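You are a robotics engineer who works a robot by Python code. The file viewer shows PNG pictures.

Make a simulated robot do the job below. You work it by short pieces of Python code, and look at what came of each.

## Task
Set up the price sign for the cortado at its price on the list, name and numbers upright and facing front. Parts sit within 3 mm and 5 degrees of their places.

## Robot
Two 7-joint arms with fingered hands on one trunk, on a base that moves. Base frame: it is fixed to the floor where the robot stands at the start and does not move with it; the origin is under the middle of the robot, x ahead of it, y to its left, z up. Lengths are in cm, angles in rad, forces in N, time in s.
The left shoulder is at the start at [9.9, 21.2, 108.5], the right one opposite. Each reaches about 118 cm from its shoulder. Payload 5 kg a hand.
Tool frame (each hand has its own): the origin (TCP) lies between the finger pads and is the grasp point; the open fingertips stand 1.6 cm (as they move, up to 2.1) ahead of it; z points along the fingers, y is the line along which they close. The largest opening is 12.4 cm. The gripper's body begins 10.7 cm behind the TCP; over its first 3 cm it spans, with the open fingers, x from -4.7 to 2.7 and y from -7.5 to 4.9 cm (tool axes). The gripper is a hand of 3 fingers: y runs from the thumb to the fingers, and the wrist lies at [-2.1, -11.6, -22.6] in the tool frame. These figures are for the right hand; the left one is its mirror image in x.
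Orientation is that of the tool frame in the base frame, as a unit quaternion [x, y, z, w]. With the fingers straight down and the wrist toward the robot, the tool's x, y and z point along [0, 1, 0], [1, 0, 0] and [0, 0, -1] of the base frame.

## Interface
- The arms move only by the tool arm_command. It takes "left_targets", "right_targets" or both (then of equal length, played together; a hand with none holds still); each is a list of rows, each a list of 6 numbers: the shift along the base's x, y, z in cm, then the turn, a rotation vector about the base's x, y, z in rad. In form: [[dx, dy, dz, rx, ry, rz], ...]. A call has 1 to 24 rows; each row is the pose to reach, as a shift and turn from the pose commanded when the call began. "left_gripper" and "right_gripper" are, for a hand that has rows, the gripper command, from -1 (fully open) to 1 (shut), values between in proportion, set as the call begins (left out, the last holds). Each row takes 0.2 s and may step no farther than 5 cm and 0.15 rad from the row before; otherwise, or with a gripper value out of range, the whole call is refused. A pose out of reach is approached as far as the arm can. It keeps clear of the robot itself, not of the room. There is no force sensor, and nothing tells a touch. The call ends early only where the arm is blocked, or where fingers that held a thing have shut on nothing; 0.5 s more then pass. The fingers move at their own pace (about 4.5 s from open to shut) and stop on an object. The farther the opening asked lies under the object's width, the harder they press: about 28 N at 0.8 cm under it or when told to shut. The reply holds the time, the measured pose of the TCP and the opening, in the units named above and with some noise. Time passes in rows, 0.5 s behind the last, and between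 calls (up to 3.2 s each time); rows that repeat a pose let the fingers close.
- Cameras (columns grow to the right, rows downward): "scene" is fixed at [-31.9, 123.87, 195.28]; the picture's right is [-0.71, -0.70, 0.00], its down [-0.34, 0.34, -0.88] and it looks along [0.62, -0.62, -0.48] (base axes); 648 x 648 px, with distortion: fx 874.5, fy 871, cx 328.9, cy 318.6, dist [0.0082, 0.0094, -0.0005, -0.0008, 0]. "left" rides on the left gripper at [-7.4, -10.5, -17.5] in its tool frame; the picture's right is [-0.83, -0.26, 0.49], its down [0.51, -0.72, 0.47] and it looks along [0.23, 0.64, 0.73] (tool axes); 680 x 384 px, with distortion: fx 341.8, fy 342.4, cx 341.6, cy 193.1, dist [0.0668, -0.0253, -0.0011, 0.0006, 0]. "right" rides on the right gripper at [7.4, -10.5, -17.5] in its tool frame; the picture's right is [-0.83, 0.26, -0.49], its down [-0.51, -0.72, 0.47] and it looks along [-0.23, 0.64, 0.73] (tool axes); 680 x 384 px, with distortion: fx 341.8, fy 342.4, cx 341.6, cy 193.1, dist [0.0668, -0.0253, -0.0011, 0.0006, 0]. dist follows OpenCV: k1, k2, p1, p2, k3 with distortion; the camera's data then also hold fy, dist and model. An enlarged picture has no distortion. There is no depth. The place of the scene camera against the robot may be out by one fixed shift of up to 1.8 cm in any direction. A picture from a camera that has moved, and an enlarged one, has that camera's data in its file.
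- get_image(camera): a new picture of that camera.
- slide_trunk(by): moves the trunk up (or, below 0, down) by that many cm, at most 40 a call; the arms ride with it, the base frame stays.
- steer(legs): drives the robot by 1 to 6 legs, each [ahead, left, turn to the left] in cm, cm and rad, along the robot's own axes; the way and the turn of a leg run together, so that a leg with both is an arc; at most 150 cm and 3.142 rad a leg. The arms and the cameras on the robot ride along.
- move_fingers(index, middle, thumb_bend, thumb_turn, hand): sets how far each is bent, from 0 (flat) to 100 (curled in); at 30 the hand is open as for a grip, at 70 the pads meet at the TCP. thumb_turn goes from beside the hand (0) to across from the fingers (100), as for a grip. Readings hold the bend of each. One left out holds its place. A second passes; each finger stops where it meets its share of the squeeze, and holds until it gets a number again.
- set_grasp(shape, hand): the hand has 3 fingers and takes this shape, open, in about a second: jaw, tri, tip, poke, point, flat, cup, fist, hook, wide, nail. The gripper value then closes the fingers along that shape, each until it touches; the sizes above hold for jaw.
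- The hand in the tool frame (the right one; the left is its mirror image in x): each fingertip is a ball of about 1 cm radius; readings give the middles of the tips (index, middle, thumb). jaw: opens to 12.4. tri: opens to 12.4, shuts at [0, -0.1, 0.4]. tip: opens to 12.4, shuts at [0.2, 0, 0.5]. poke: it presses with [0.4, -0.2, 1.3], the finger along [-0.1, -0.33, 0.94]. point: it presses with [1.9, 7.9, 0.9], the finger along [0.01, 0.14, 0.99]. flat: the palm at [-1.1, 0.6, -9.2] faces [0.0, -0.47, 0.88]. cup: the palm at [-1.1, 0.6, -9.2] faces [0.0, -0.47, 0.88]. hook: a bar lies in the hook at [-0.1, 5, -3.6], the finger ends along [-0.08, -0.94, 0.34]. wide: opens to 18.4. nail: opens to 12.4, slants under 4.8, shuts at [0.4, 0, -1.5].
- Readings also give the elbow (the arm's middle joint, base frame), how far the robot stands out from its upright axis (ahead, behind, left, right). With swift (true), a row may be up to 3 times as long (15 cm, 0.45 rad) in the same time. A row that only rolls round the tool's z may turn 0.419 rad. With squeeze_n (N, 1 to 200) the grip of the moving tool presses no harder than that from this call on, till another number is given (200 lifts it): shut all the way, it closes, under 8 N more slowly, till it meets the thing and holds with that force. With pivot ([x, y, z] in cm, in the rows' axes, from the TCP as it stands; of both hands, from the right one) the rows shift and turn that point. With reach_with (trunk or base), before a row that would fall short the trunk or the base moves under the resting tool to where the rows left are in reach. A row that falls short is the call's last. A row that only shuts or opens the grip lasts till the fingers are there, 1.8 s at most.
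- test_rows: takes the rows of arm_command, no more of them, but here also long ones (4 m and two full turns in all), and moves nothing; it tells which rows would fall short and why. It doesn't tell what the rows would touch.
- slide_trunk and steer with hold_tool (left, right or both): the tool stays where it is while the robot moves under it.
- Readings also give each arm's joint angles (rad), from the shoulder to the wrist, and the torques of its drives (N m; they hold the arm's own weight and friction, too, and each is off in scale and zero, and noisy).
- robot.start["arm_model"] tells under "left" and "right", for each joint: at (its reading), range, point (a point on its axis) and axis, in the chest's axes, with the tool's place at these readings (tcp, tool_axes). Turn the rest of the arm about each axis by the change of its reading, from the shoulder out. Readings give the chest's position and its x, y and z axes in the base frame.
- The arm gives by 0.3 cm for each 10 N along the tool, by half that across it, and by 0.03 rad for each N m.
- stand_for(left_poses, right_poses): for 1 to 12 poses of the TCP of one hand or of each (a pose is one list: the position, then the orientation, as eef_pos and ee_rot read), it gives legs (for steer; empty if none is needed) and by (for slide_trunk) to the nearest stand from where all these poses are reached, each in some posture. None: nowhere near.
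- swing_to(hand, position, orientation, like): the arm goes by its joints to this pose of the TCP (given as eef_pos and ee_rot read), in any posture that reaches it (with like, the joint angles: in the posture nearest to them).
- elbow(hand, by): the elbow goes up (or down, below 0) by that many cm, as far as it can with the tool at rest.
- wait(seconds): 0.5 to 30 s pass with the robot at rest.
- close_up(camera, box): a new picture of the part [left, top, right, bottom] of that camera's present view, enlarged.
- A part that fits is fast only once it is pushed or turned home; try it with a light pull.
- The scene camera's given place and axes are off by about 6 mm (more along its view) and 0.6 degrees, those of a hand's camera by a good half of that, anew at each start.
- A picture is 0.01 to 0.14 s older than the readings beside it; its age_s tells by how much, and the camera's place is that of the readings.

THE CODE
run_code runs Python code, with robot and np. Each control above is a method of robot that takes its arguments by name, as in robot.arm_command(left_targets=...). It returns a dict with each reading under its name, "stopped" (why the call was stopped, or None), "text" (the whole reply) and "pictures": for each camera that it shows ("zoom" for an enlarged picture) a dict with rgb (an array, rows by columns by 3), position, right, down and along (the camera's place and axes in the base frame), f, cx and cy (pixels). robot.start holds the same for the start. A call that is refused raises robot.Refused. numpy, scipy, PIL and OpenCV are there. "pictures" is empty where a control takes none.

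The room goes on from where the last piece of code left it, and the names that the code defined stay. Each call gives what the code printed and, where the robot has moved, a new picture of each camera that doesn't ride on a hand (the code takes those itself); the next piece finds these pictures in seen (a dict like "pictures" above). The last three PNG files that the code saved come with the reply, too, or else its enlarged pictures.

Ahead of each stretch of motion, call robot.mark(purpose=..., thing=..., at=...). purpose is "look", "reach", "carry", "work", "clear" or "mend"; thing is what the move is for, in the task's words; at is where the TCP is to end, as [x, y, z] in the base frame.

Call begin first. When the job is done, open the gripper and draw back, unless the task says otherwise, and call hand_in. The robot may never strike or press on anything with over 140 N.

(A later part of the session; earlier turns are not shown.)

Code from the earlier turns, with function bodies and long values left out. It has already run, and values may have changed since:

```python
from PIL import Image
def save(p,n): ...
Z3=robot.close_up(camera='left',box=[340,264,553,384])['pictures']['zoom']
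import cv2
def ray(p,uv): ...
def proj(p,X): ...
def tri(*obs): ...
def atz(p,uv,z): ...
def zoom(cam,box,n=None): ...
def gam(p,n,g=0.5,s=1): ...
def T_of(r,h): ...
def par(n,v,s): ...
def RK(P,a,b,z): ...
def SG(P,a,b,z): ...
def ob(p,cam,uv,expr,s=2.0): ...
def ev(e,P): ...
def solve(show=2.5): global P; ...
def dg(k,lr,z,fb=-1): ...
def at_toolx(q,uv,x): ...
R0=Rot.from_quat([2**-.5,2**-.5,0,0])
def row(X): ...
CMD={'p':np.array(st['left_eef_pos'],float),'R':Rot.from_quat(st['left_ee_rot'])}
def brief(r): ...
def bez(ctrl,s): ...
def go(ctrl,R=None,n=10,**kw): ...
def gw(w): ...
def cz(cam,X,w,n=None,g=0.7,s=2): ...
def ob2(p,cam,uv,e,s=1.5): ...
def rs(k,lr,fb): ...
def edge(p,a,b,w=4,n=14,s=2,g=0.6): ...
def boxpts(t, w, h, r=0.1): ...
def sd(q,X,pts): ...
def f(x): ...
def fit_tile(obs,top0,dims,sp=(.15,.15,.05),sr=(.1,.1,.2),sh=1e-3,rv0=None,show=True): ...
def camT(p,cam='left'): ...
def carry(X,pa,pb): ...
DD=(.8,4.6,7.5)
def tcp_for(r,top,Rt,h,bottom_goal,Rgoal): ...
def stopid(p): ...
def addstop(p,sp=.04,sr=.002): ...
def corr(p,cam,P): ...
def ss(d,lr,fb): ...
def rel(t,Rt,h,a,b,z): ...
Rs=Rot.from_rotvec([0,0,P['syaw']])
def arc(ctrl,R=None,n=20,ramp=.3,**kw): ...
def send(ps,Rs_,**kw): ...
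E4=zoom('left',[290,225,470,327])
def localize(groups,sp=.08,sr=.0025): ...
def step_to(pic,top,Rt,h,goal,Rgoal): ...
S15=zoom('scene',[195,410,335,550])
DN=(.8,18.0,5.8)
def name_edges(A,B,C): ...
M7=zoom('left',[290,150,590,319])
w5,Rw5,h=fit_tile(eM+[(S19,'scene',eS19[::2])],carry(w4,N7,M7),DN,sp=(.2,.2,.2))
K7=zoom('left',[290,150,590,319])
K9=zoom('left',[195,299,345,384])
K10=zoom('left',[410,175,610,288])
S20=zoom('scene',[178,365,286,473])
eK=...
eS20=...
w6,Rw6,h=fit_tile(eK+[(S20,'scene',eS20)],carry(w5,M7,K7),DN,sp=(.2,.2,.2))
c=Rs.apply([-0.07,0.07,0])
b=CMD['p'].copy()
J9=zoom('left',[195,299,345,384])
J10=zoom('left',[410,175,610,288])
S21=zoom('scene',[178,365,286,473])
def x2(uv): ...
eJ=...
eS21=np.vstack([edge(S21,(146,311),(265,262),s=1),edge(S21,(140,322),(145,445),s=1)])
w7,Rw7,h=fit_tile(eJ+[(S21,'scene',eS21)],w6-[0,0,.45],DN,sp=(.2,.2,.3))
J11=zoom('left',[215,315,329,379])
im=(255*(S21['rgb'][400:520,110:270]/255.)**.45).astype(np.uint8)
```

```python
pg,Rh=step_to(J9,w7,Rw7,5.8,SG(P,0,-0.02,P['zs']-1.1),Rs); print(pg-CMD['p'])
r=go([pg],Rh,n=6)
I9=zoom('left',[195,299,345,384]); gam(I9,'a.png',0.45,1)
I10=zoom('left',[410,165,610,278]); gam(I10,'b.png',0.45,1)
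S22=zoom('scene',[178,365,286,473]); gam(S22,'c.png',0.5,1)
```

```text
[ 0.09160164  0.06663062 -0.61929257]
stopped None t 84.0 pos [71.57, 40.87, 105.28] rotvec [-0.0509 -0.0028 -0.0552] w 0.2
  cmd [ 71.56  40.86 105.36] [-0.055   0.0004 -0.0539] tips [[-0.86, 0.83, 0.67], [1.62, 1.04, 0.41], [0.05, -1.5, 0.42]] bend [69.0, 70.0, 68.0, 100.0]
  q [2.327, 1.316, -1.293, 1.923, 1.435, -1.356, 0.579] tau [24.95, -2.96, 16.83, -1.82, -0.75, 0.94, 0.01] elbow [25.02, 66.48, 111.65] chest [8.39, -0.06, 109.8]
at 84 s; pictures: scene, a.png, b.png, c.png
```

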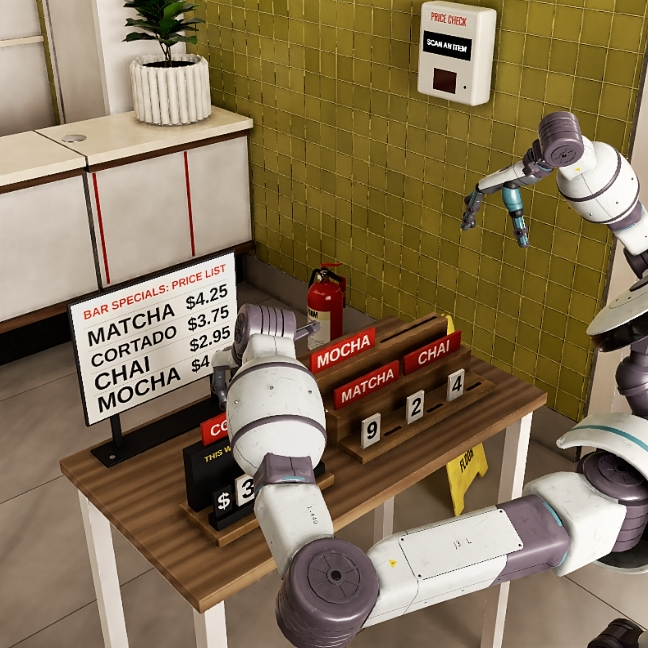

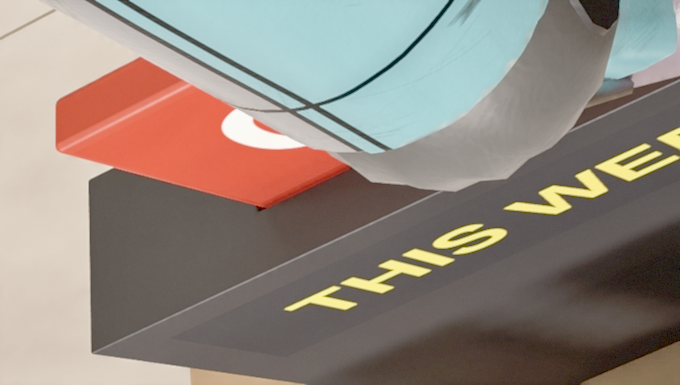

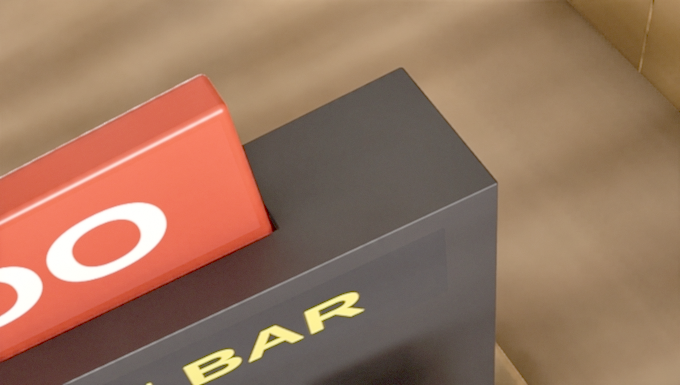

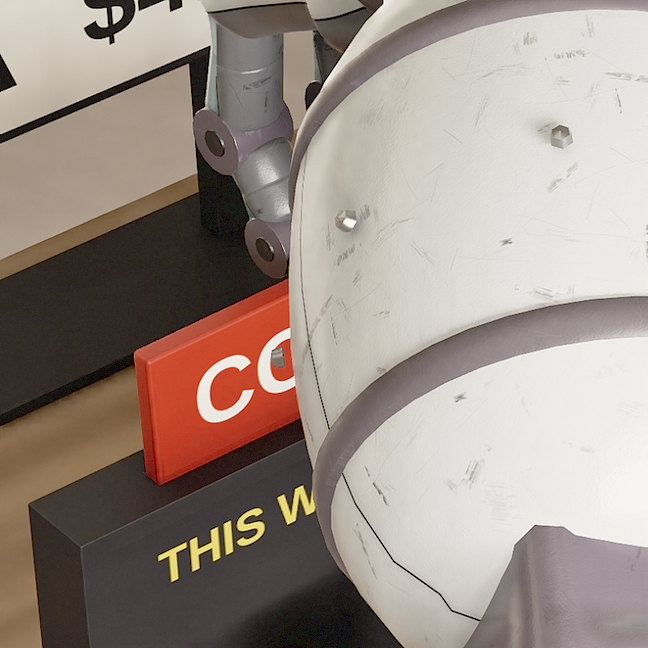

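```python
localize([(I9,[(x2((88,180)),'S(bt,bw,zs)'),(x2((92,353)),'S(-bt,bw,zs)')]),(I10,[(x2((402,67)),'S(bt,-bw,zs)'),(x2((498,182)),'S(-bt,-bw,zs)')])])
eI=[(I9,'left',np.vstack([edge(I9,(64,96),(130,62),n=8,s=1),edge(I9,(55,107),(55,144),n=5,s=1),edge(I9,(65,154),(105,165),n=5,s=1),edge(I9,(125,171),(245,203),n=6,s=1)])),
 (I10,'left',np.vstack([edge(I10,(8,174),(192,76),s=1),edge(I10,(210,80),(223,100),n=4,s=1),edge(I10,(229,111),(241,141),n=5,s=1),edge(I10,(246,153),(270,220),n=6,s=1)]))]
eS22=np.vstack([edge(S22,(141,349),(260,293),s=1),edge(S22,(135,372),(143,440),s=1)])
w8,Rw8,h=fit_tile(eI+[(S22,'scene',eS22)],w7-[0,0,.7],DN,sp=(.2,.2,.3)); d=rel(w8,Rw8,h,0,0,P['zs'])
for s_ in (1,-1): print(Rs.inv().apply(w8+Rw8.apply([0,9*s_,-5.8])-SG(P,0,9*s_,P['zs'])).round(3))
assert -1.5<d[2]<-.9
pg,Rh=step_to(I9,w8,Rw8,5.8,SG(P,0,0,P['zs']-1.72),Rs); print(pg-CMD['p'])
r=go([pg],Rh,n=4)
S23=zoom('scene',[178,365,286,473]); gam(S23,'a.png',0.5,1)
endp=CMD['p']+[-9,-14,15]
robot.mark(purpose='clear',thing='cortado name plate',at=[float(v) for v in endp])
r=send([CMD['p']],[CMD['R']],left_gripper=gw(3))
S24=zoom('scene',[178,365,286,473]); gam(S24,'b.png',0.5,1)
I11=robot.get_image(camera='left')['pictures']['left']; gam(I11,'c.png',0.5,2)
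```

```text
before [-2.   0.5 -3.7  0.2 -0.3  0.4 -0.9  1.2]
after [ 0.7  0.3 -0.7 -0.2  0.3 -0.3 -0.3  0.2] [-0.0231 -0.0022 -0.0185 -0.0002  0.0001  0.0008]
top [ 71.253  41.027 106.489] rv [-0.0137  0.0095 -0.0755] h 5.8 sd [0.006 0.005 0.01  0.001 0.002 0.001 0.001] rms px 0.55
bottom rel slot [-0.062  0.03  -1.256] rot [-0.014   0.009  -0.0031]
[-0.035  0.03  -1.382]
[-0.089  0.031 -1.129]
[ 0.01392741 -0.09535919 -0.46196574]
stopped None t 84.9 pos [71.51, 40.87, 105.06] rotvec [-0.0439 -0.0099 -0.0495] w 0.2
  cmd [ 71.57  40.76 104.89] [-0.0414 -0.0092 -0.0511] tips [[-0.86, 0.83, 0.67], [1.62, 1.04, 0.41], [0.05, -1.5, 0.42]] bend [70.0, 70.0, 68.0, 100.0]
  q [2.323, 1.318, -1.295, 1.934, 1.415, -1.354, 0.593] tau [22.65, -3.71, 13.47, -0.34, -0.31, 0.23, 0.13] elbow [25.02, 66.48, 111.65] chest [8.28, -0.05, 109.75]
stopped None t 86.4 pos [71.54, 40.8, 104.85] rotvec [-0.0467 -0.0071 -0.0495] w 2.91
  cmd [ 71.57  40.76 104.89] [-0.0414 -0.0092 -0.0511] tips [[-0.91, 2.43, 0.5], [1.54, 2.43, 0.43], [-0.01, -2.6, 0.47]] bend [60.0, 61.0, 60.0, 100.0]
  q [2.32, 1.319, -1.297, 1.934, 1.415, -1.351, 0.593] tau [24.18, -3.76, 15.41, -1.85, -0.24, 1.11, 0.01] elbow [24.73, 66.84, 111.3] chest [8.33, -0.02, 109.74]
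at 86 s; pictures: scene, a.png, b.png, c.png
```

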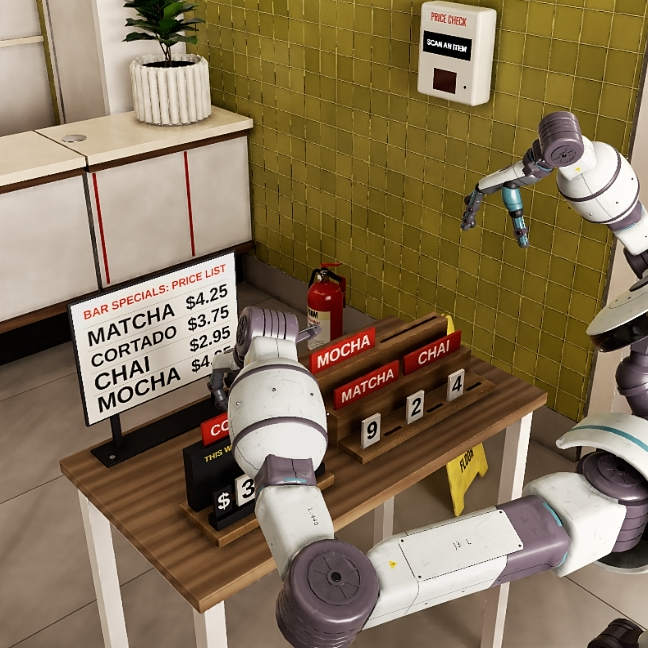

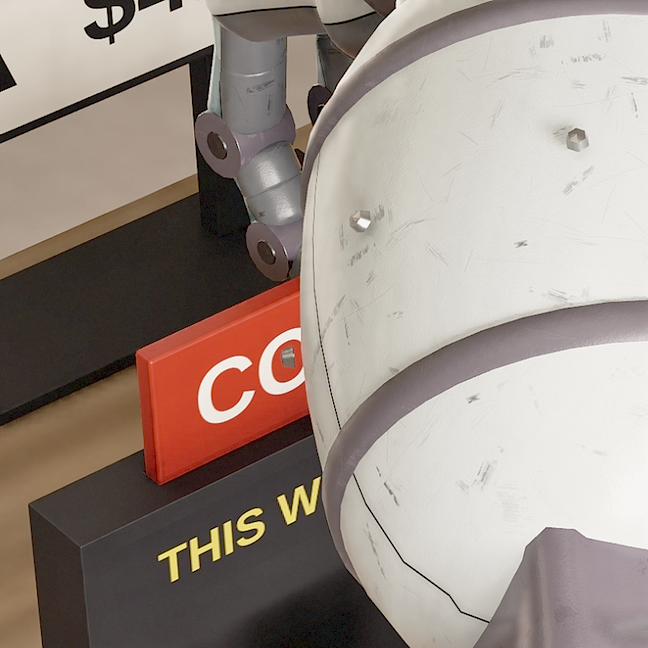

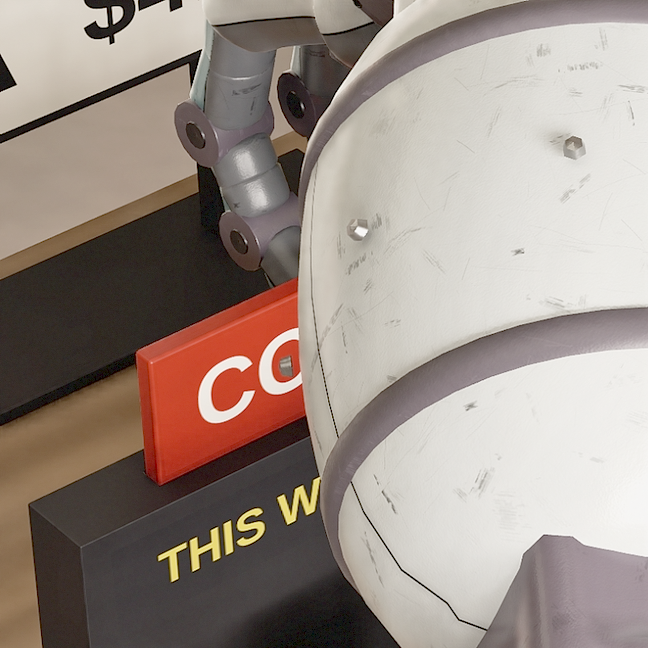

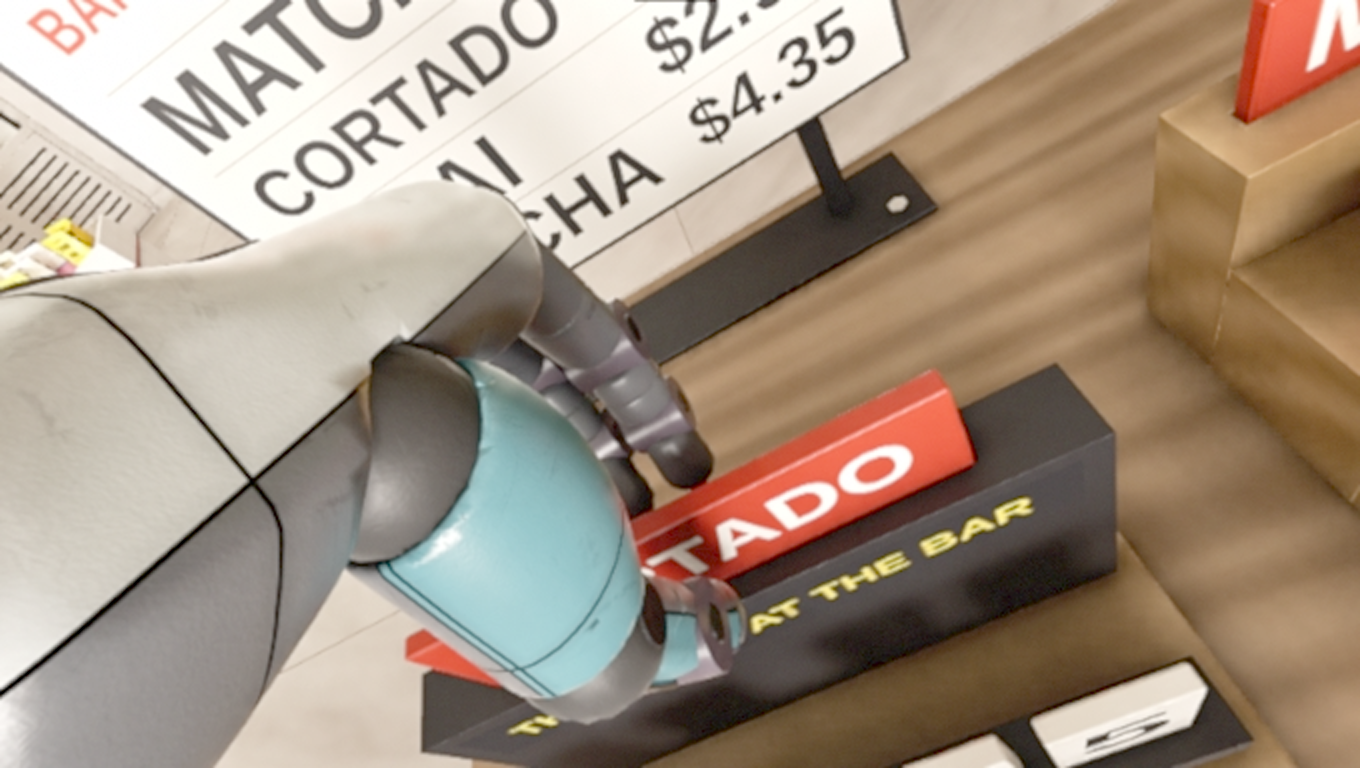

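```python
def overlay(p,cam,lines,n,g=.35,s=2,blur=1.0):
    im=cv2.GaussianBlur(p['rgb'].astype(np.float32)/255,(0,0),blur); im=(255*im**g).astype(np.uint8); im=cv2.resize(im,None,fx=s,fy=s,interpolation=cv2.INTER_CUBIC); q=corr(p,cam,P)
    for X,col in lines:
        u=((proj(q,X)+.5)*s-.5).round().astype(int); cv2.line(im,tuple(map(int,u[0])),tuple(map(int,u[1])),col,1)
    Image.fromarray(im).save(n)
overlay(Z3,'left',[([SG(P,.45,-7.5,P['zs']-dd),SG(P,.45,-6.8,P['zs']-dd)],c) for dd,c in ((0,(255,255,0)),(1.4,(0,255,0)),(1.8,(255,0,0)))],'a.png',blur=.6)
overlay(E4,'left',[([SG(P,P['ra']+.45,P['d2']+.6,P['zr']-dd),SG(P,P['ra']+.45,P['d2']+1.2,P['zr']-dd)],c) for dd,c in ((0,(255,255,0)),(1.8,(0,255,0)))],'b.png',g=.4)
O9=zoom('left',[195,299,345,384]); O10=zoom('left',[410,165,610,278])
Image.fromarray((255*(np.vstack([O9['rgb'],O10['rgb']])/255.)**.45).astype(np.uint8)).save('c.png'); print(O9['rgb'].shape)
```

```text
(385, 680, 3)
at 86 s; pictures: a.png, b.png, c.png
```

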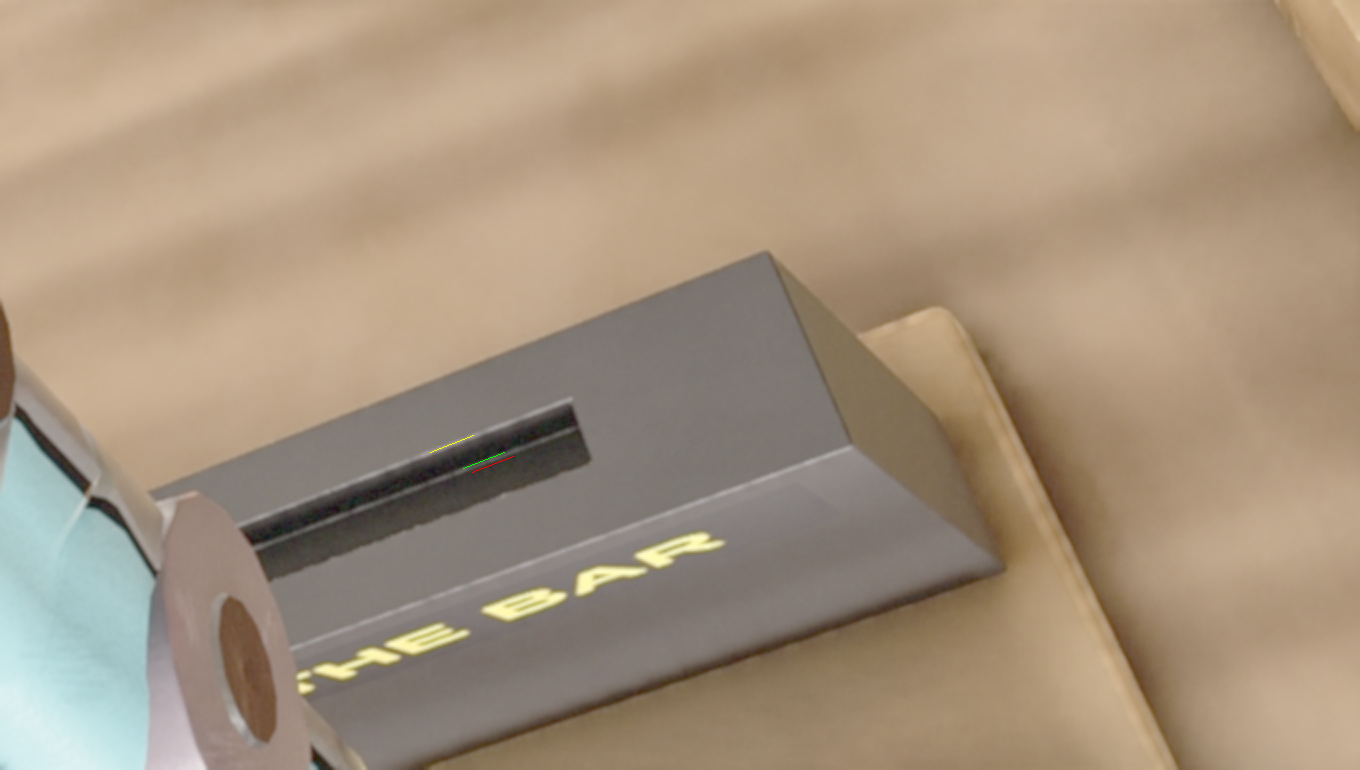

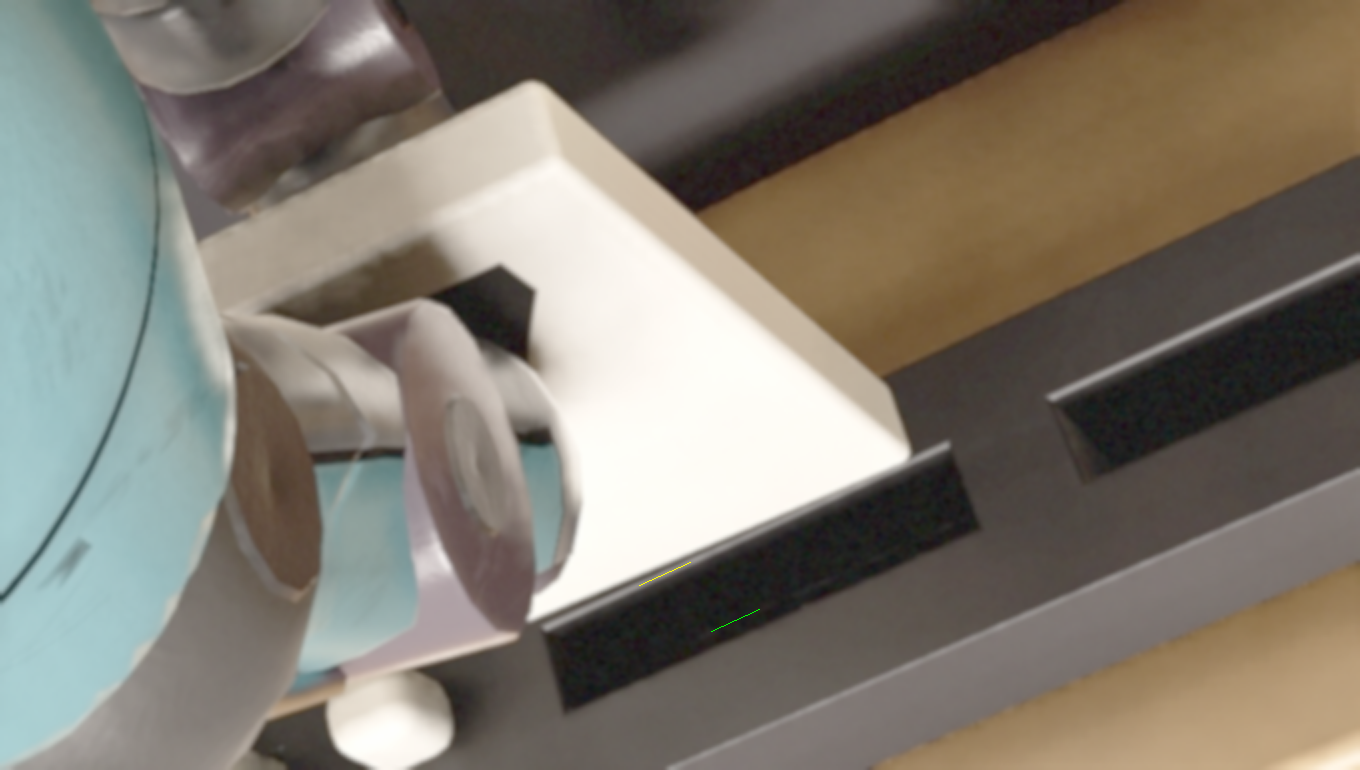

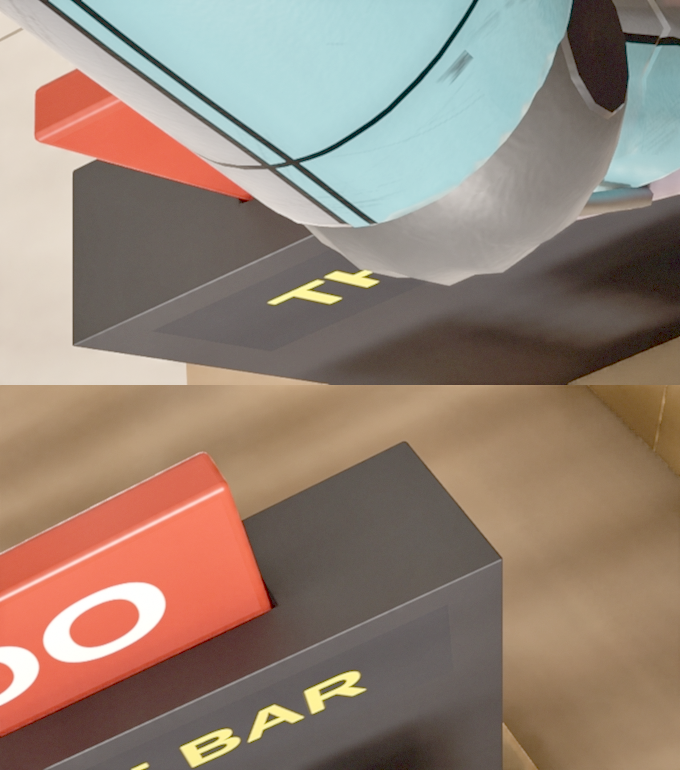

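```python
endp=np.array([58.,51.,115.])
robot.mark(purpose='clear',thing='cortado name plate',at=[float(v) for v in endp])
r=arc([CMD['p']+[0,0,7],CMD['p']+[0,0,10],endp],R0,n=15,ramp=.4,left_gripper=-1)
Q1=robot.get_image(camera='left')['pictures']['left']; gam(Q1,'a.png',0.6,2)
Q2=cz('left',SG(P,-4,-1,98),300,'b.png',0.6,2)
Q3=zoom('scene',[180,375,350,545]); gam(Q3,'c.png',0.6,1)
```

```text
len 23.5 max step 2.43 zmax 115.0
stopped None t 89.7 pos [57.89, 51.14, 115.0] rotvec [-0.0014  0.0014  0.    ] w 11.84
  cmd [ 58.  51. 115.] [ 0. -0.  0.] tips [[-0.86, 7.02, 0.4], [1.56, 7.25, 0.52], [0.05, -7.3, 0.13]] bend [31.0, 30.0, 33.0, 97.0]
  q [2.475, 1.536, -1.159, 1.981, 1.576, -1.611, 0.442] tau [14.44, -10.47, 13.81, -3.47, -0.37, 0.79, 0.22] elbow [14.56, 69.02, 110.97] chest [8.44, 0.0, 109.55]
at 90 s; pictures: scene, a.png, b.png, c.png
```

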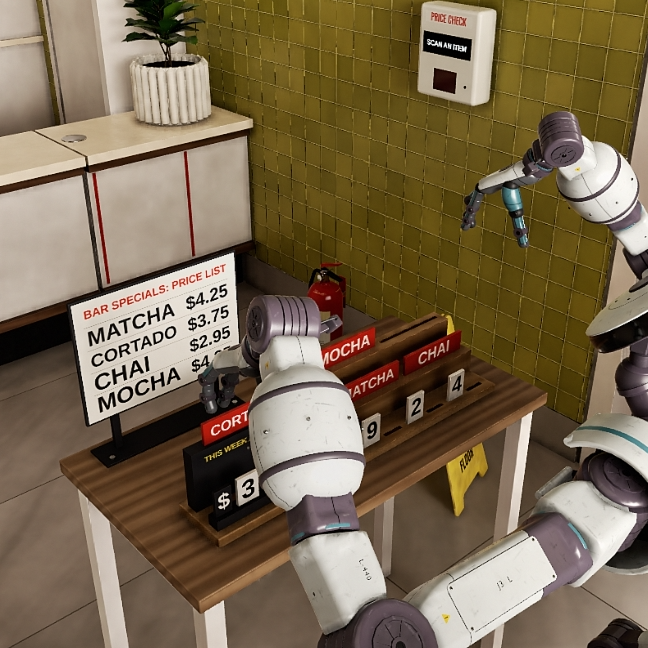

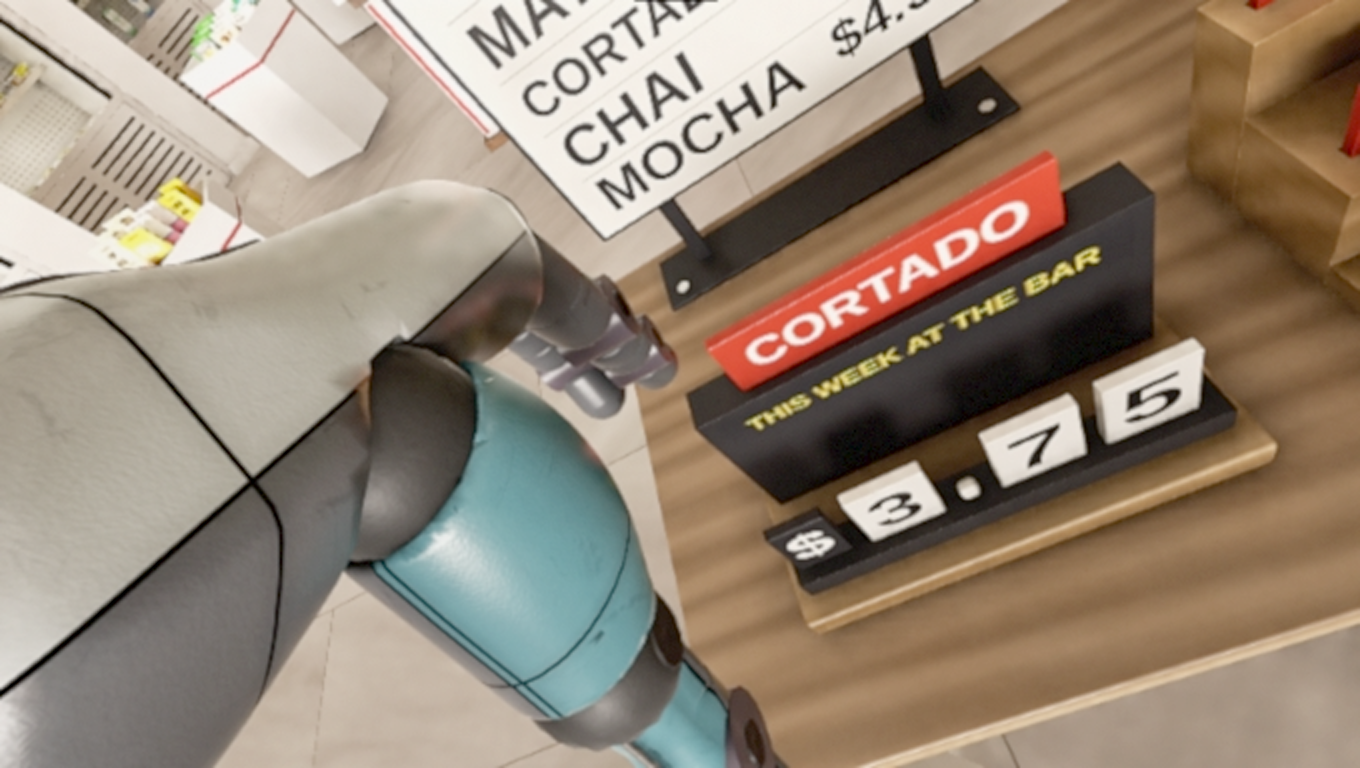

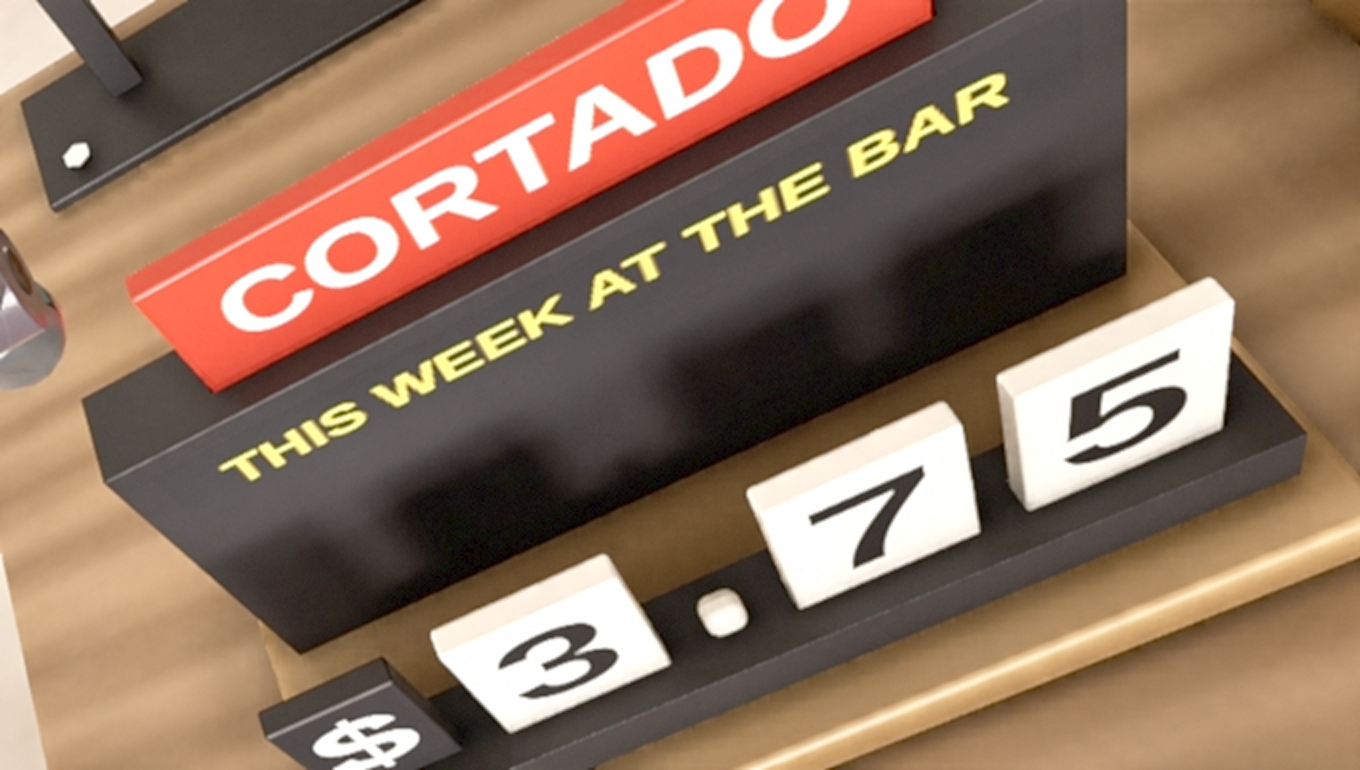

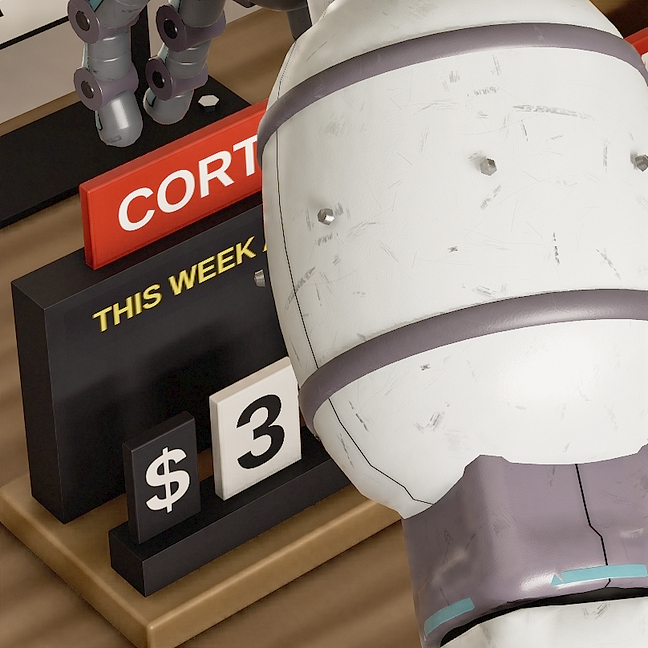

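```python
localize([(Q2,[((81,399),'S(bt,bw,zs)'),((104,483),'S(-bt,bw,zs)'),((302,655),'S(-bt,bw,zb)'),((1127,272),'S(-bt,-bw,zb)'),((1308,433),'S(ra-rt,-rl,zr)'),((1301,470),'S(ra-rt,-rl,zb)')])])
segs={'d1':([((440,625),(595,557)),((625,585),(665,652)),((442,664),(503,727))],[((192,315),(272,273)),((185,330),(191,425)),((292,290),(296,385))]),
'd2':([((756,482),(932,403)),((965,435),(980,520)),((755,520),(793,598))],[((358,230),(432,190)),((351,245),(354,335)),((453,205),(455,300))]),
'd3':([((1006,370),(1202,280)),((1233,310),(1224,415)),((998,390),(1006,470))],[((470,170),(541,133)),((463,185),(465,278)),((560,148),(561,240))])}
for k,(a,b) in segs.items():
    t,Rt,h=fit_tile([(Q2,'left',np.vstack([edge(Q2,*s_,w=3) for s_ in a])),(S15,'scene',np.vstack([edge(S15,*s_,s=1,w=3) for s_ in b]))],SG(P,P['ra'],P[k],P['zr']+5.7),DD,sp=(.5,.5,.5)); rel(t,Rt,h,P['ra'],P[k],P['zr']-1.8)
t,Rt,h=fit_tile([(Q2,'left',np.vstack([edge(Q2,(140,268),(610,5),w=3),edge(Q2,(137,305),(208,386),w=3)])),(Q1,'left',np.vstack([edge(Q1,(1058,165),(1065,215),w=2,n=6)])),(Q3,'scene',np.vstack([edge(Q3,(86,182),(258,103),s=1,w=3),edge(Q3,(80,195),(85,255),s=1,w=3)]))],SG(P,0,0,P['zs']+4.4),DN,sp=(.5,.5,.5)); rel(t,Rt,h,0,0,P['zs']-1.4)
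```

```text
before [ 2.5 -0.6  2.6 -0.8  1.5 -0.4  2.3 -0.   2.9 -1.3  2.4  0.8]
after [ 0.4 -0.   0.4 -0.2 -0.4  0.1 -0.2  0.2  0.3 -1.1 -0.2  1. ] [ 0.0481 -0.0179  0.0143  0.0002  0.0011  0.0006]
top [64.876 46.249 97.093] rv [ 0.0057  0.0153 -0.0756] h 7.5 sd [0.013 0.01  0.016 0.003 0.004 0.003 0.001] rms px 0.26
bottom rel slot [-0.131  0.073  0.05 ] rot [ 0.0051  0.0155 -0.0032]
top [64.248 38.23  97.112] rv [ 0.0089  0.0144 -0.0717] h 7.5 sd [0.015 0.013 0.018 0.004 0.006 0.003 0.001] rms px 0.24
bottom rel slot [-0.17   0.065  0.069] rot [0.0084 0.0147 0.0007]
top [63.846 32.518 97.145] rv [ 0.0073  0.0127 -0.0686] h 7.5 sd [0.014 0.013 0.019 0.006 0.008 0.003 0.001] rms px 0.19
bottom rel slot [-0.146  0.14   0.102] rot [0.0069 0.013  0.0038]
top [ 71.143  40.985 106.435] rv [ 0.0018 -0.0159 -0.0771] h 5.8 sd [0.033 0.012 0.031 0.003 0.011 0.003 0.001] rms px 0.42
bottom rel slot [-0.025  0.075  0.09 ] rot [ 0.0024 -0.0158 -0.0047]
at 90 s; pictures: none, as the robot has not moved
```

Request:
hand_in()

```text
Handed in.
```

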